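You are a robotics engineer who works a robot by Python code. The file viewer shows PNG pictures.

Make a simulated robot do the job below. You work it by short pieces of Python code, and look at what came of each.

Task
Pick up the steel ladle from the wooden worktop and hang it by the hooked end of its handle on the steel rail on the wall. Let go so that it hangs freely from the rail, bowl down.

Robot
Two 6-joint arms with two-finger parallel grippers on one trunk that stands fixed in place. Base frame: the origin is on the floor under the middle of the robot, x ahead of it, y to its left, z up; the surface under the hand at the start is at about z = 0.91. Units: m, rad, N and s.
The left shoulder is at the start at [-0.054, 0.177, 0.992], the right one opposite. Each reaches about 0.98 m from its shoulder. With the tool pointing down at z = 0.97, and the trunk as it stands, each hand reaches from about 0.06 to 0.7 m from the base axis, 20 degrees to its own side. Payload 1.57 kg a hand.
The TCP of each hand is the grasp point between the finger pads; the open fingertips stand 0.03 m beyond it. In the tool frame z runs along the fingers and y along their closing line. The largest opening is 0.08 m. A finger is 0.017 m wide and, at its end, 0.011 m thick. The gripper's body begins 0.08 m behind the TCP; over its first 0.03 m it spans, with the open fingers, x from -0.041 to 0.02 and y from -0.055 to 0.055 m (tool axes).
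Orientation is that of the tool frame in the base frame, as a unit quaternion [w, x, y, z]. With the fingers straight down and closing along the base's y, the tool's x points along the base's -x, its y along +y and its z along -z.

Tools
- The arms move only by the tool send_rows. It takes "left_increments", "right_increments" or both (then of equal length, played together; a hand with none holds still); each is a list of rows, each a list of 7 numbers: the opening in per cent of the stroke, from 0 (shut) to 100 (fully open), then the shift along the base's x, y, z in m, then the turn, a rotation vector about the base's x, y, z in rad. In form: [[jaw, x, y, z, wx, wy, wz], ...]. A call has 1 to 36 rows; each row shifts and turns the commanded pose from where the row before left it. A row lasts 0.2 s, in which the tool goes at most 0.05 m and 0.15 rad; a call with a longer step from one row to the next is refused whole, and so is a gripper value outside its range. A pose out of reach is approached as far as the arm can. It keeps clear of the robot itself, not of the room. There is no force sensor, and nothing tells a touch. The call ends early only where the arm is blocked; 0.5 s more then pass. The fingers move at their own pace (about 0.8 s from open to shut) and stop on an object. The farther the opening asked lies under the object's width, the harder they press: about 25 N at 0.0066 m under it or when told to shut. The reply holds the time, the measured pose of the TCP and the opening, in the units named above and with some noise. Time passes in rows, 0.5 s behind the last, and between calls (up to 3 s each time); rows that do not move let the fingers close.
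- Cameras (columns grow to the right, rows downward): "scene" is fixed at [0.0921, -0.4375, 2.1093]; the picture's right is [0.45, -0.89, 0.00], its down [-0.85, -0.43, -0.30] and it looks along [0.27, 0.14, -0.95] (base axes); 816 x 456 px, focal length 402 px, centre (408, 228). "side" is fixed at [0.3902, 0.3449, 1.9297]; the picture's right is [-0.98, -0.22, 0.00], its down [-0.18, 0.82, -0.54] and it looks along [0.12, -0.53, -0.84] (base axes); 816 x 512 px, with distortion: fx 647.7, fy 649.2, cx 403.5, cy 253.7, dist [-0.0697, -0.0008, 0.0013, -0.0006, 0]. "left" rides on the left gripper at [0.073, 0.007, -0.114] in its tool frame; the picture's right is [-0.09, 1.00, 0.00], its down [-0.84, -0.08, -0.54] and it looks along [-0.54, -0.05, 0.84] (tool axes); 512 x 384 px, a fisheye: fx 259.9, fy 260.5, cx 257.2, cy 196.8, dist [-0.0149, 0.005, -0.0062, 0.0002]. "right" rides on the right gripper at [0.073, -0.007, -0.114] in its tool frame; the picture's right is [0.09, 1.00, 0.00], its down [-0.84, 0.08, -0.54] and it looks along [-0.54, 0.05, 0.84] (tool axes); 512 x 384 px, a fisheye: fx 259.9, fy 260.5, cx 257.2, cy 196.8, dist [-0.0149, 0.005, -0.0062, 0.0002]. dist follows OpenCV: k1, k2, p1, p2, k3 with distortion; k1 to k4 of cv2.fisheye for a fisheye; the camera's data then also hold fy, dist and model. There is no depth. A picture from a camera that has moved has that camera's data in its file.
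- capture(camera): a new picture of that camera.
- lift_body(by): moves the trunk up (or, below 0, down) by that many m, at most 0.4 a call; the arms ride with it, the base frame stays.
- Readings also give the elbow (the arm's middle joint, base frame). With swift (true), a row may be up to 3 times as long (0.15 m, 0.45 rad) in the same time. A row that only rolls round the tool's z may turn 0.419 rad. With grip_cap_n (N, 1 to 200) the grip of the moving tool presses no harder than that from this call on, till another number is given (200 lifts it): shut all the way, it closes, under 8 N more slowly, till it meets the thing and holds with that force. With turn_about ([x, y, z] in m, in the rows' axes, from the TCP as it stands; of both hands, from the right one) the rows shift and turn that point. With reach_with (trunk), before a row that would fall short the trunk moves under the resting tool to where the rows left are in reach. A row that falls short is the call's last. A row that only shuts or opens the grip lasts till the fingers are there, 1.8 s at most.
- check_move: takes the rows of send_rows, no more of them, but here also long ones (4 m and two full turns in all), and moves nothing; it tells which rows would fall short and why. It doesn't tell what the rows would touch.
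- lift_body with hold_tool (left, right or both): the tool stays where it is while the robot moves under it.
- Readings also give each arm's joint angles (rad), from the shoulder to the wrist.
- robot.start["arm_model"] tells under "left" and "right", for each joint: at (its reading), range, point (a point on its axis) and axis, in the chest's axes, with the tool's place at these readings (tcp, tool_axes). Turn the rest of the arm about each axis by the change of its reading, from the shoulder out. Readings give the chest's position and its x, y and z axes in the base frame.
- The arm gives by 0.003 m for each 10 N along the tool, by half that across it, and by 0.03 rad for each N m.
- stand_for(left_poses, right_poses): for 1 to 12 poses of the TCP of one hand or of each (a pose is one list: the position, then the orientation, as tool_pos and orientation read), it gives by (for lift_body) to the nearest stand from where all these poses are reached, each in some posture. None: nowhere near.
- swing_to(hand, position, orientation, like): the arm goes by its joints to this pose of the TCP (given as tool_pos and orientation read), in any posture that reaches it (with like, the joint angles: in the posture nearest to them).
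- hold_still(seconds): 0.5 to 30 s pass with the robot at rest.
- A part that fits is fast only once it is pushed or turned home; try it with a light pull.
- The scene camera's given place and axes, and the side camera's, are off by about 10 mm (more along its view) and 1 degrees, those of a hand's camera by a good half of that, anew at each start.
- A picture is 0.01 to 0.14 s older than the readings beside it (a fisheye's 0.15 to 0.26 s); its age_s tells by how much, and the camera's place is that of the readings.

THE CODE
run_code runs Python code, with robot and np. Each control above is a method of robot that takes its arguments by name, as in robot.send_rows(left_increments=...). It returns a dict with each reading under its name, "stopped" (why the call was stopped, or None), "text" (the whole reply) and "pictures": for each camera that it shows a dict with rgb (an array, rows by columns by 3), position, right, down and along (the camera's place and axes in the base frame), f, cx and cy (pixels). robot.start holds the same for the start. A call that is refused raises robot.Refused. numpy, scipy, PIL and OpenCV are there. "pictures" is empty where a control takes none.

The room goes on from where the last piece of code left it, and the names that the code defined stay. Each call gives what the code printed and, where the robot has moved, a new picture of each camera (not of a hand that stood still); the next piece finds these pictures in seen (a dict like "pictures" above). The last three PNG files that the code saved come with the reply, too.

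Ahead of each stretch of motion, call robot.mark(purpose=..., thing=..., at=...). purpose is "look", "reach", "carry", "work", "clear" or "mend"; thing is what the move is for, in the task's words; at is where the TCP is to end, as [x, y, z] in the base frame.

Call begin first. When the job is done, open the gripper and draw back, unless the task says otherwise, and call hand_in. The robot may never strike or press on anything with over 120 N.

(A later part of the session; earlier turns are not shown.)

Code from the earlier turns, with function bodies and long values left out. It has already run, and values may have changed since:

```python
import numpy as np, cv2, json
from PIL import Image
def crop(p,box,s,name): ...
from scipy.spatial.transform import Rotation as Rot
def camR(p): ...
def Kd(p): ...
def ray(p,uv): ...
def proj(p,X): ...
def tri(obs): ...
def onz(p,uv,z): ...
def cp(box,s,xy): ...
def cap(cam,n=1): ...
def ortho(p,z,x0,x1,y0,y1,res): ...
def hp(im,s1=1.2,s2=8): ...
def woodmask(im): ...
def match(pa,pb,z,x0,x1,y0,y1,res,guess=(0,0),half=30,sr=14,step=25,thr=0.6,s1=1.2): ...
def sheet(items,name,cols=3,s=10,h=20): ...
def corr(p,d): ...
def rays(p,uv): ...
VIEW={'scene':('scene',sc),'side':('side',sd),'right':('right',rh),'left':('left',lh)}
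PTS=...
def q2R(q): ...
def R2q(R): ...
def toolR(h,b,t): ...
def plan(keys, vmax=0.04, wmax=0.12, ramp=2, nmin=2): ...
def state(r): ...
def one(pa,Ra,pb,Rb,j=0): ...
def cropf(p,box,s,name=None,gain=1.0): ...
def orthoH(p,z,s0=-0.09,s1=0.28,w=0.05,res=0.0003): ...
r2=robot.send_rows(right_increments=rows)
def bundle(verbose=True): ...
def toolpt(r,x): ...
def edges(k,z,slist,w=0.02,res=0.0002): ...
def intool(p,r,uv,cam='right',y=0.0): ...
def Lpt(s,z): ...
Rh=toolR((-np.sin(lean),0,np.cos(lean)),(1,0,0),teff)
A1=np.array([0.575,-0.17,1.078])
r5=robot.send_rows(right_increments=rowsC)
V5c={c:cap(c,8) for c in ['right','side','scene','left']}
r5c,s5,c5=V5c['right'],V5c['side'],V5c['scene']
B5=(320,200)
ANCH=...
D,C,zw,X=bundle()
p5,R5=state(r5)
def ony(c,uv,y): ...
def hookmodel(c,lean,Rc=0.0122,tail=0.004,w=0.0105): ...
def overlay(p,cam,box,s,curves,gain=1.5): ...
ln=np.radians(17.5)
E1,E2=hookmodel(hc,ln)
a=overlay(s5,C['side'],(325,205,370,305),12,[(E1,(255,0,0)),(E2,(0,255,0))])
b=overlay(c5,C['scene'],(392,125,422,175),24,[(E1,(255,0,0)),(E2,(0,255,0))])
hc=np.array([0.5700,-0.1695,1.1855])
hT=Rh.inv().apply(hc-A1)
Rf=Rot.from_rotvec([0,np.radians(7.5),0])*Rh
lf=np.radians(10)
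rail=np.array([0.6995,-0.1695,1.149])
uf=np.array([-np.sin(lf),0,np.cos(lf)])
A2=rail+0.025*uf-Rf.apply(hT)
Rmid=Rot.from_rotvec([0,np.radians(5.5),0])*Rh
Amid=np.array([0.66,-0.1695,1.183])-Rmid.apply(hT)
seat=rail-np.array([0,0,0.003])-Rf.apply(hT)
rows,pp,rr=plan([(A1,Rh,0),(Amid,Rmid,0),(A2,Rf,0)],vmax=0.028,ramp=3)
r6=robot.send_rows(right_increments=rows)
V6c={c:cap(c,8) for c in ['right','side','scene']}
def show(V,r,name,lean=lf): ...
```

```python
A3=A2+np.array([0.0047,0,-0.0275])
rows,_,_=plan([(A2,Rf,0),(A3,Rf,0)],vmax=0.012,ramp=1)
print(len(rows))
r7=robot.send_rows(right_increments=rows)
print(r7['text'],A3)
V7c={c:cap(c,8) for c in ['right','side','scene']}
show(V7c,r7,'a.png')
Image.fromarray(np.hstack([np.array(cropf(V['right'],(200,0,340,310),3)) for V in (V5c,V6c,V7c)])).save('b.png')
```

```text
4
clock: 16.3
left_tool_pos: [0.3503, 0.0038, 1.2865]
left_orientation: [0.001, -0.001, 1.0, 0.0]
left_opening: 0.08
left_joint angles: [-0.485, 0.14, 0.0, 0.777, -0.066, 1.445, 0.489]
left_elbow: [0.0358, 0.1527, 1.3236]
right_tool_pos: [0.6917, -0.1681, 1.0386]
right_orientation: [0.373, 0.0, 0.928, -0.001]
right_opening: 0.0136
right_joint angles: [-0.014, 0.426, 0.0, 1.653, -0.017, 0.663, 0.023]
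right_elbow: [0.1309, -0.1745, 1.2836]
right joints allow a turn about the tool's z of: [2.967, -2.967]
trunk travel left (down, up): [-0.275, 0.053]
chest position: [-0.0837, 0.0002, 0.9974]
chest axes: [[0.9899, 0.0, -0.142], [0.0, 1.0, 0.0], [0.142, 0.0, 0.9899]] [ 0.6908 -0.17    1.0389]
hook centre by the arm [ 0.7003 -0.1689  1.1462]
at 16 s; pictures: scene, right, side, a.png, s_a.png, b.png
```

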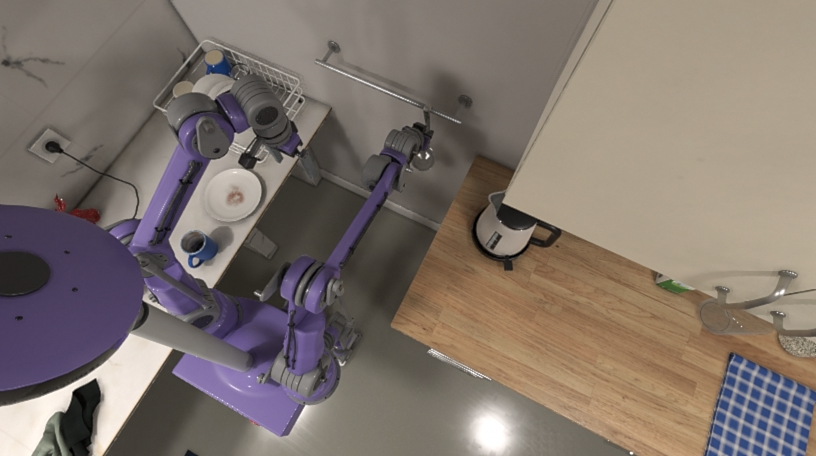

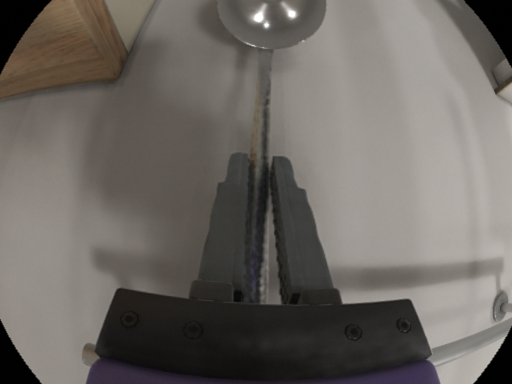

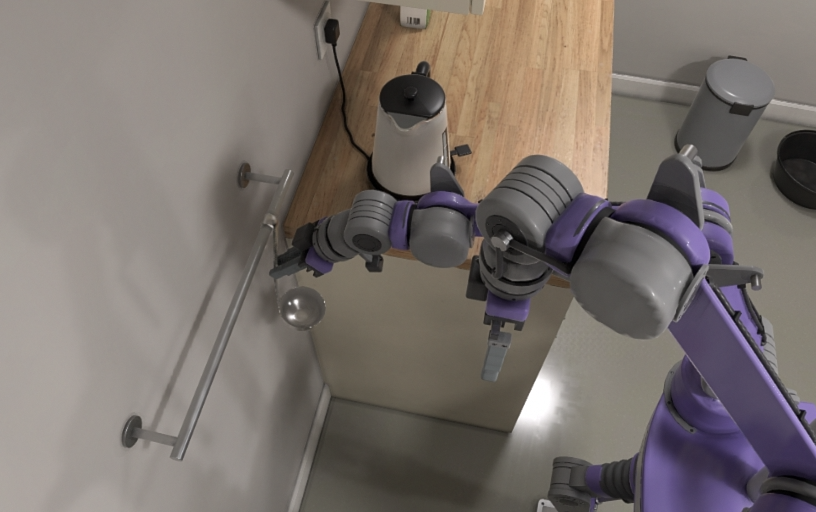

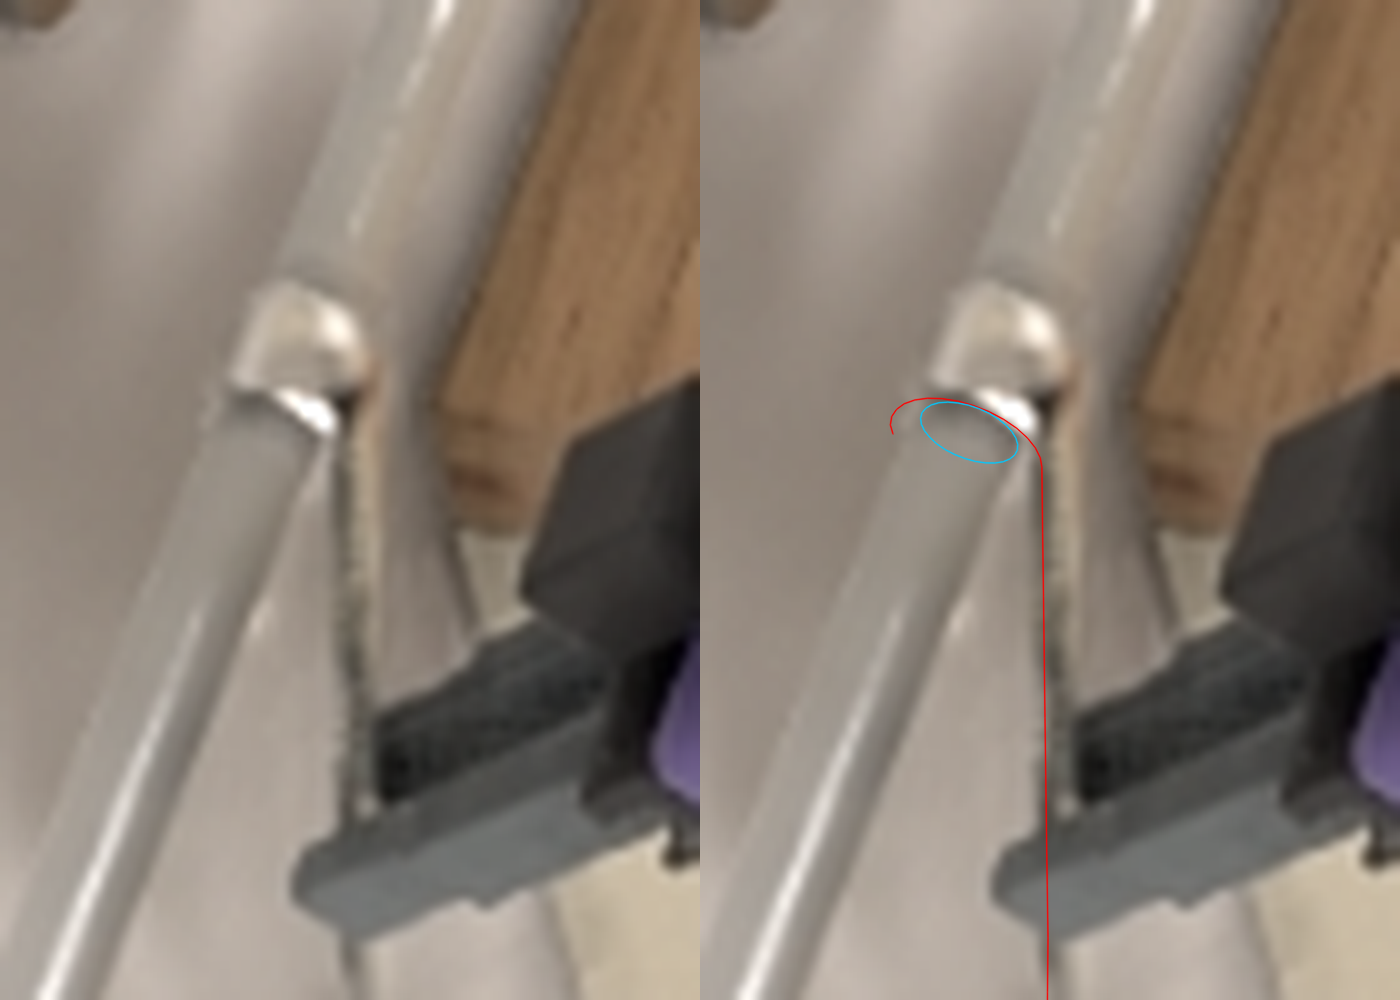

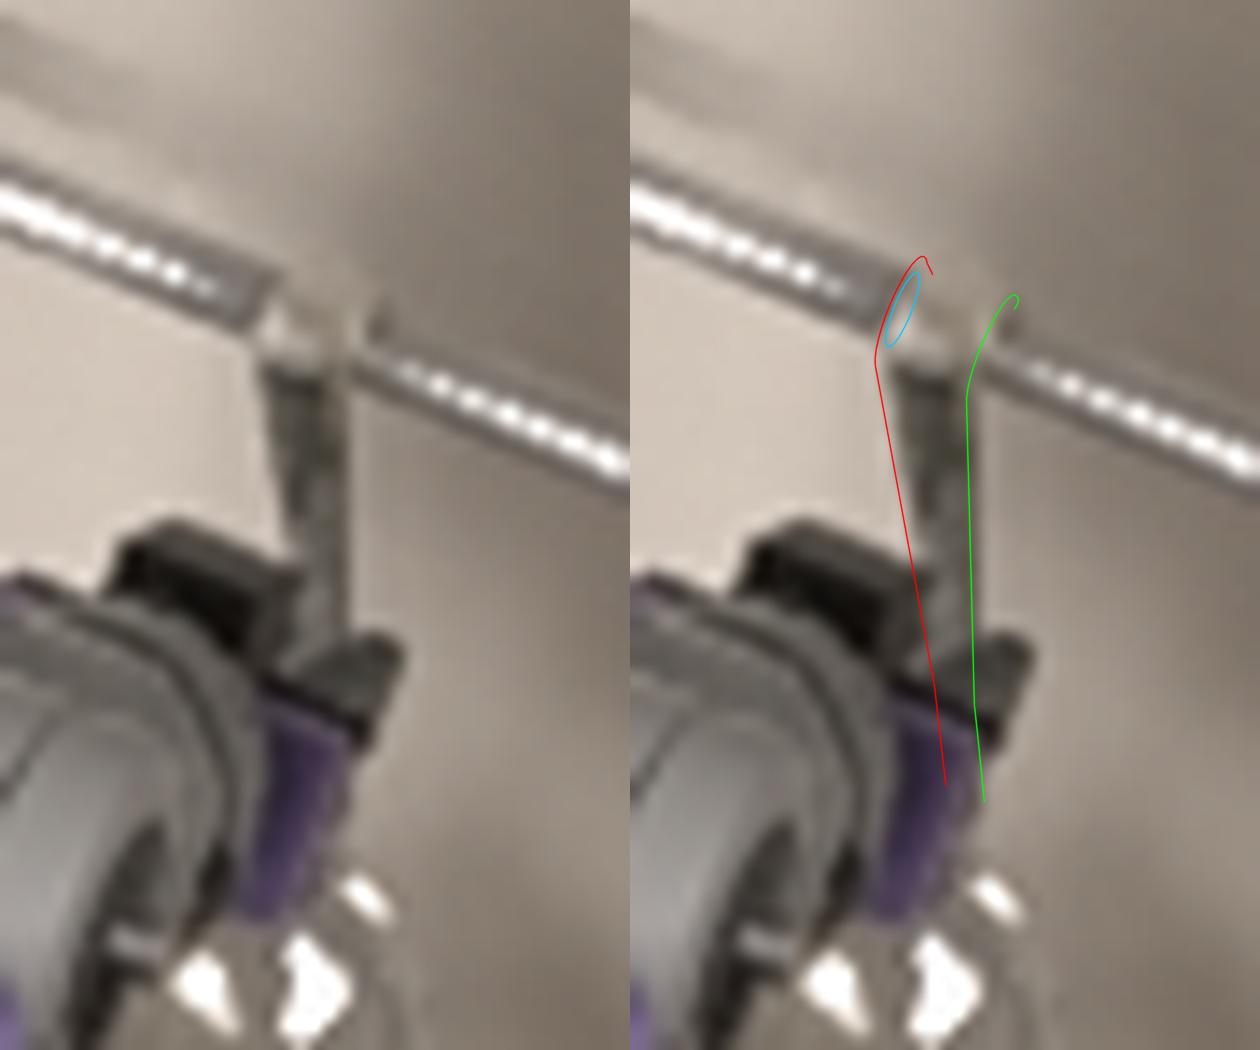

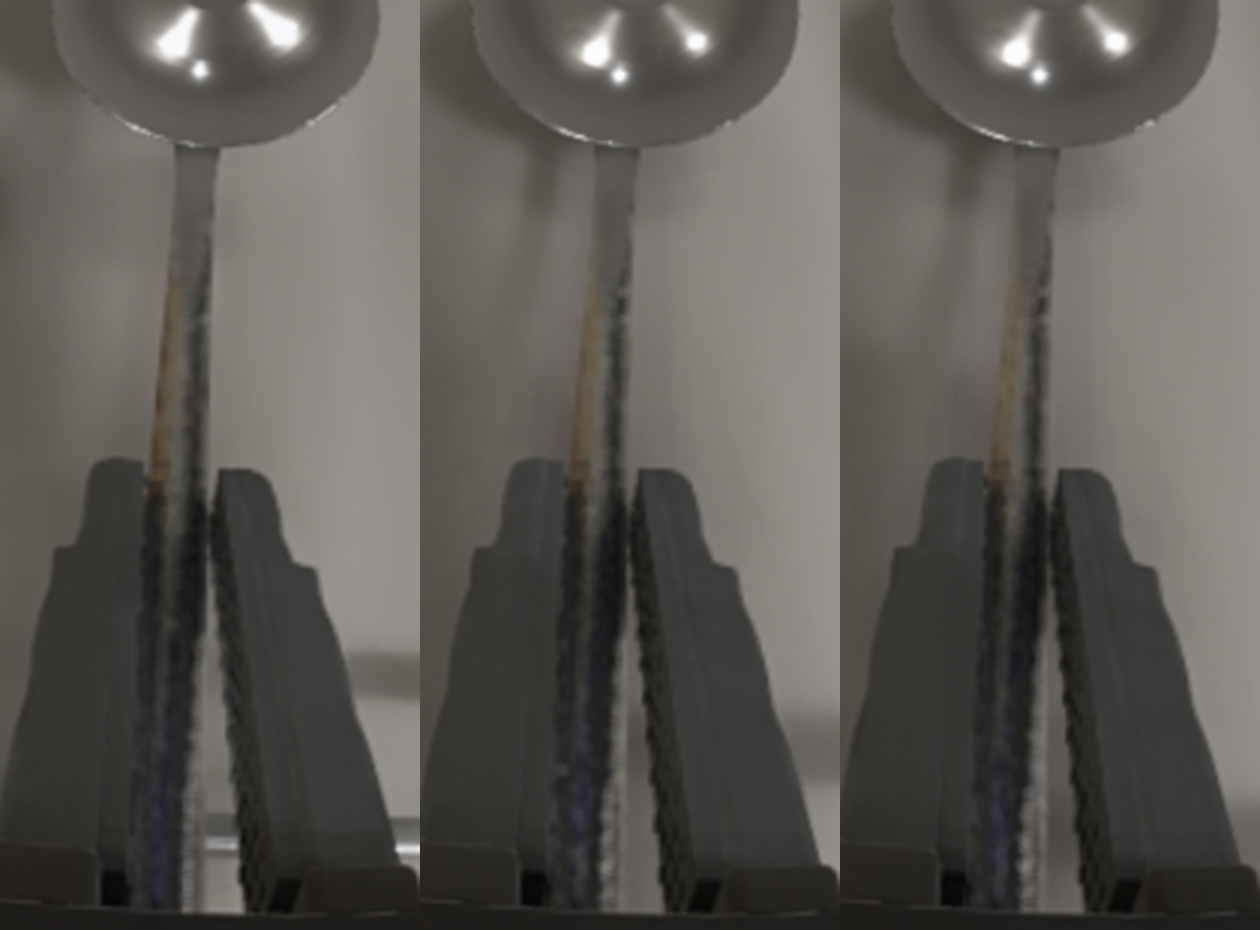

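```python
A4=A3+np.array([-0.15,0,0.04])
robot.mark(purpose="clear",thing="steel ladle",at=[float(v) for v in A4])
rows,_,_=plan([(A3,Rf,55),(A4,Rf,100)],vmax=0.04,ramp=2)
rows=[[55,0,0,0,0,0,0]]+rows
r8=robot.send_rows(right_increments=rows)
print(r8['text'])
V8c={c:cap(c,6) for c in ['right','side','scene']}
cropf(V8c['side'],(225,160,365,345),6,'a.png',gain=1.4)
cropf(V8c['right'],(0,0,512,384),2,'b.png',gain=1.2)
cropf(V8c['scene'],(380,80,480,190),9,'c.png',gain=1.4)
```

```text
clock: 18.6
left_tool_pos: [0.3501, 0.0038, 1.2866]
left_orientation: [0.001, -0.001, 1.0, 0.0]
left_opening: 0.08
left_joint angles: [-0.485, 0.14, 0.0, 0.777, -0.066, 1.445, 0.489]
left_elbow: [0.0358, 0.1527, 1.3236]
right_tool_pos: [0.5395, -0.1682, 1.0797]
right_orientation: [0.376, 0.0, 0.926, 0.0]
right_opening: 0.0776
right_joint angles: [-0.021, -0.038, 0.0, 1.691, -0.03, 0.658, 0.035]
right_elbow: [-0.0188, -0.1754, 1.3352]
right joints allow a turn about the tool's z of: [2.967, -2.967]
trunk travel left (down, up): [-0.275, 0.053]
chest position: [-0.0839, 0.0002, 0.9974]
chest axes: [[0.9899, 0.0, -0.1418], [0.0, 1.0, 0.0], [0.1418, 0.0, 0.9899]]
at 19 s; pictures: scene, right, side, a.png, b.png, c.png
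```

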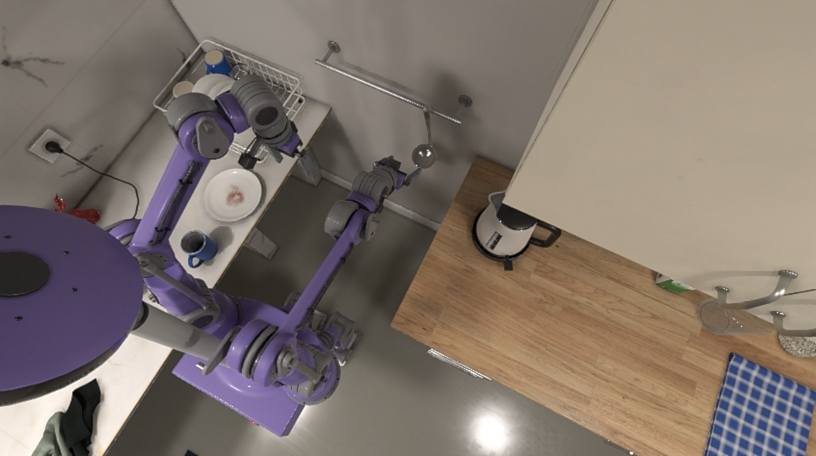

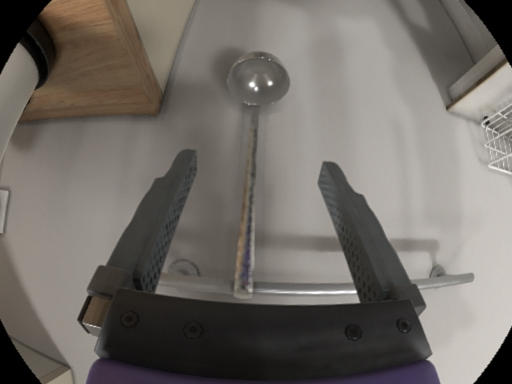

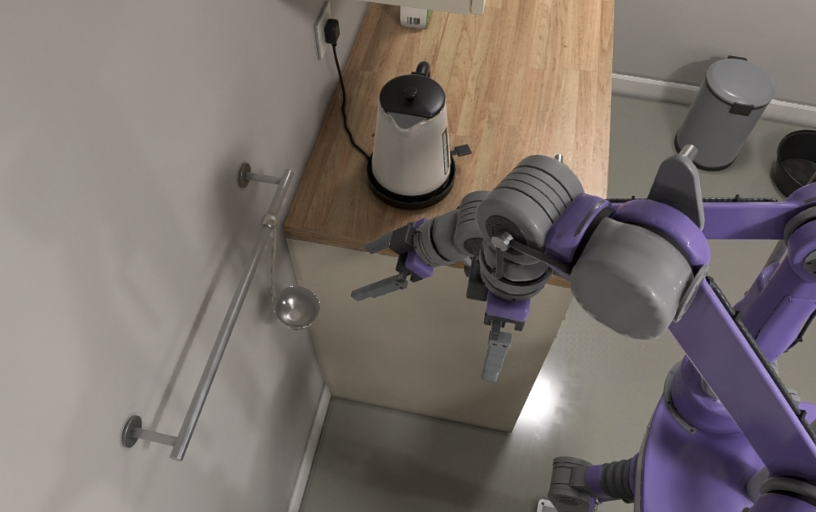

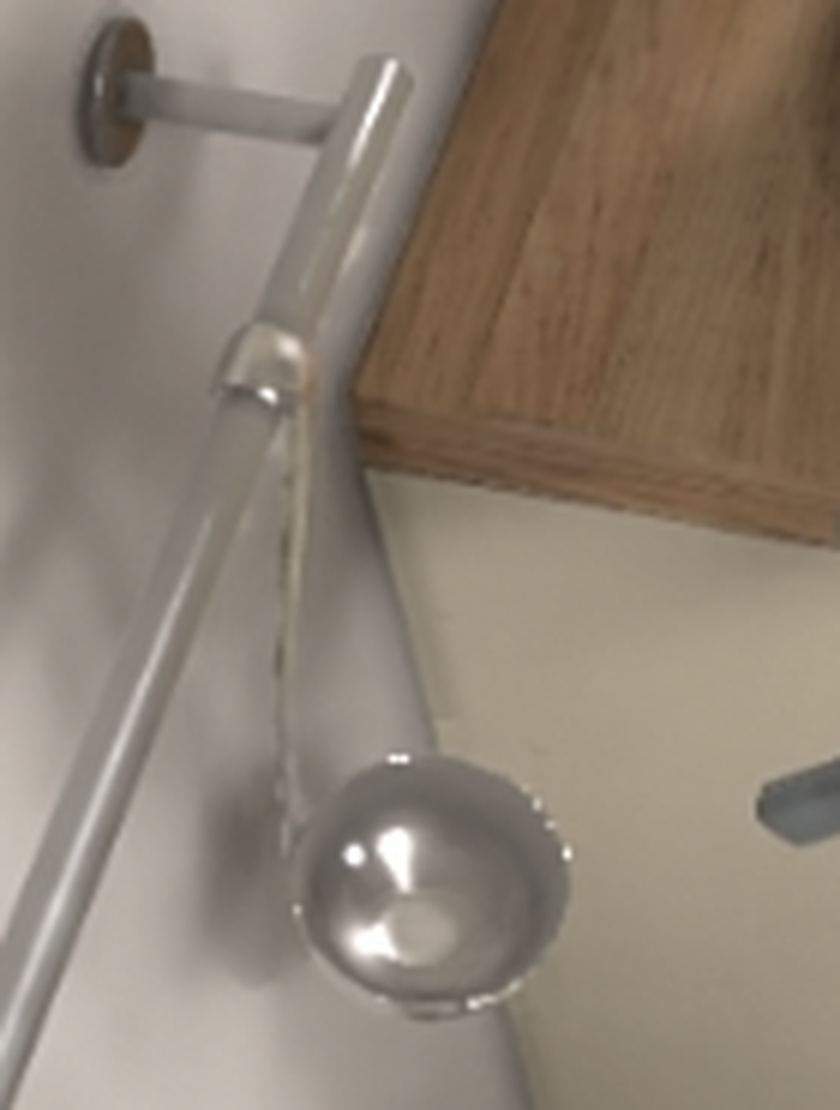

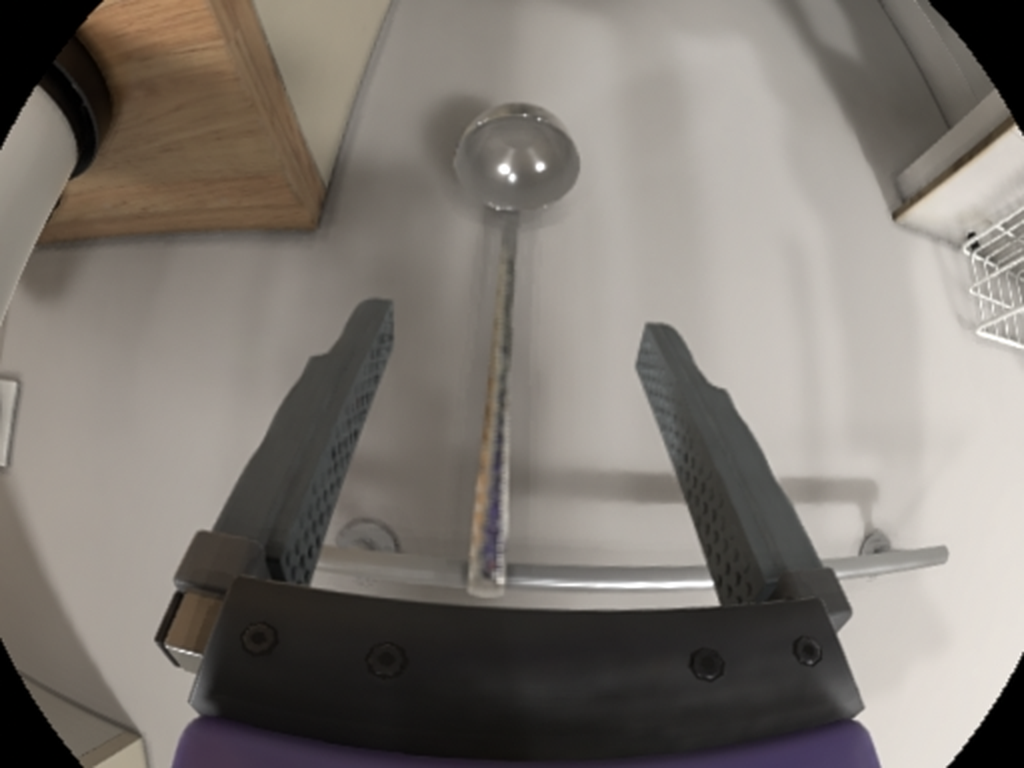

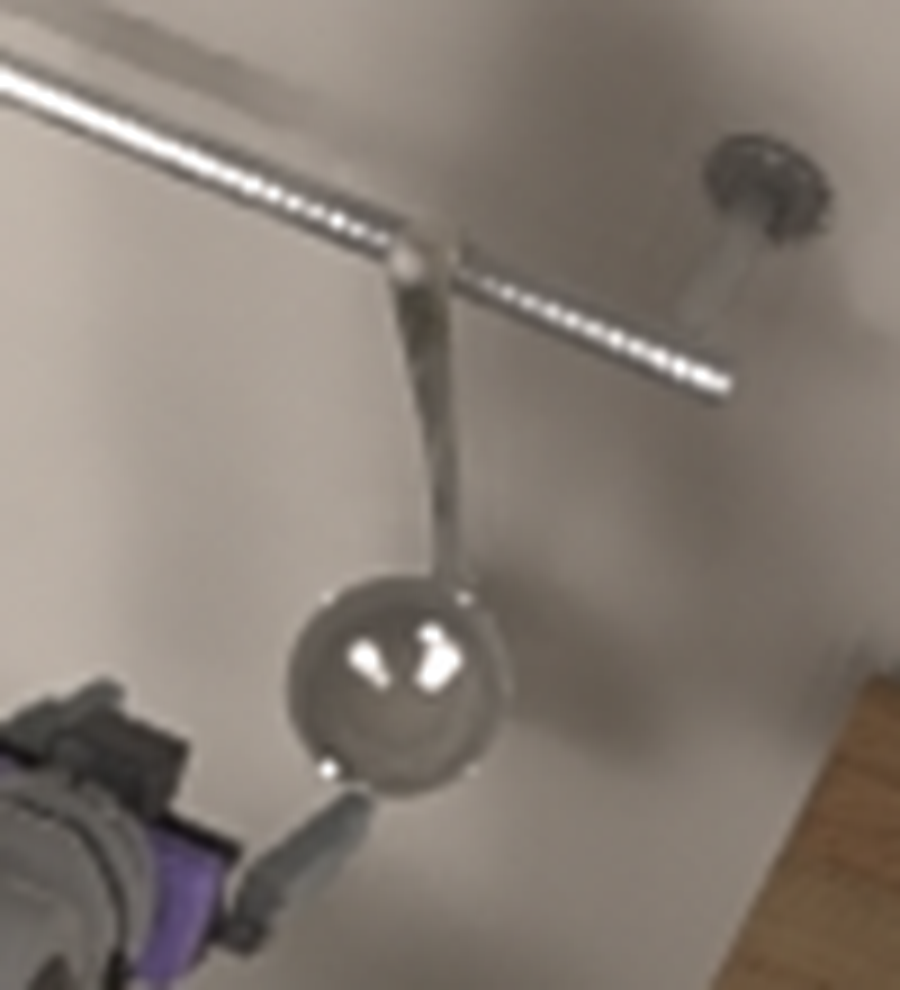

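```python
box=(255,195,335,345); ims=[np.array(cropf(V8c['side'],box,4,gain=1.3))]
for t in (1.3,0.8):
    robot.hold_still(seconds=t); q=cap('side',4); ims.append(np.array(cropf(q,box,4,gain=1.3)))
Image.fromarray(np.hstack(ims)).save('a.png')
print([float(np.abs(ims[i].astype(float)-ims[i+1]).mean()) for i in range(2)])
c8=corr(V8c['right'],D['right'])
print('neck at rim',tri([(C['side'],cp((225,160),6,(297,865))),(C['scene'],cp((380,80),9,(448,585))),(c8,(251.5,105))]),'wall x',X['plateR'][0])
```

```text
[0.5870555555555556, 0.6006996527777778]
neck at rim (array([ 0.7353, -0.1691,  0.8967]), [array([-0.6, -3.4]), array([-0. ,  0.1]), array([ 3.6, -2.2])]) wall x 0.7678759508232383
at 21 s; pictures: scene, side, a.png
```

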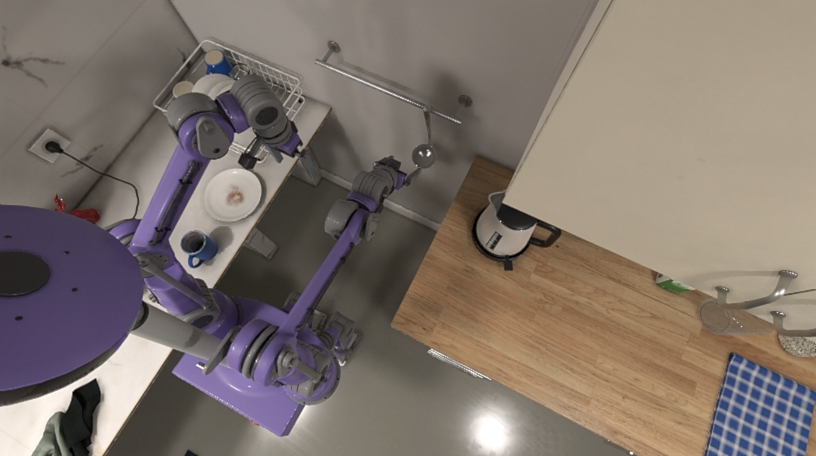

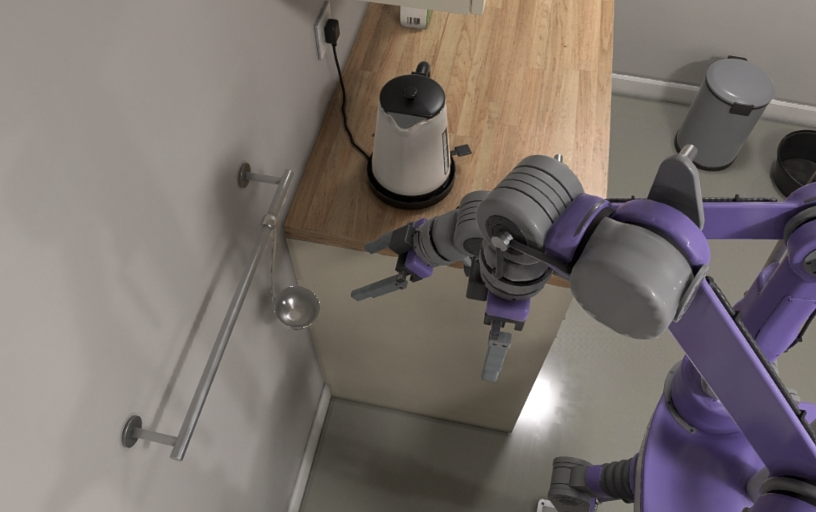

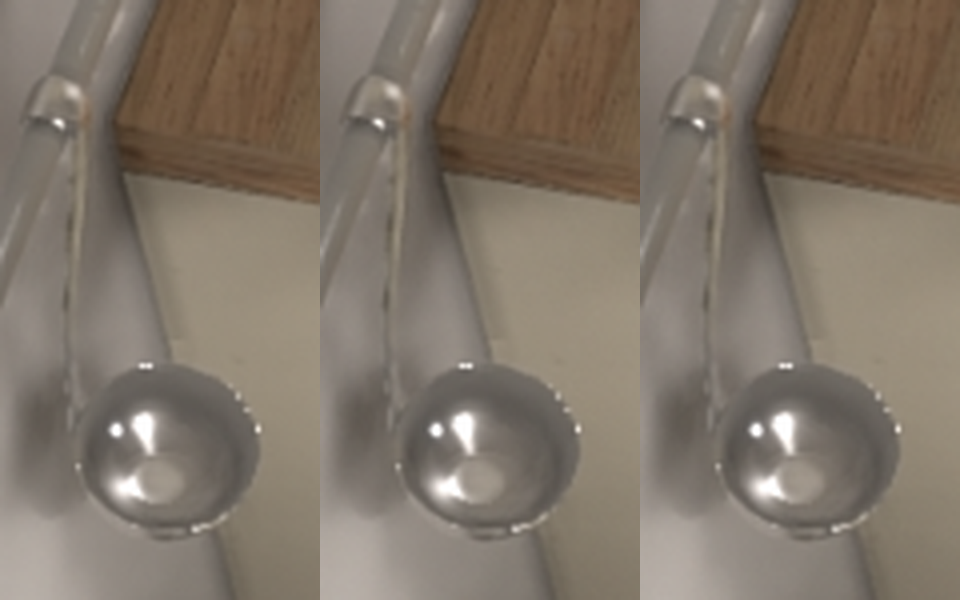

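Request:
hand_in()

```text
Handed in.
```

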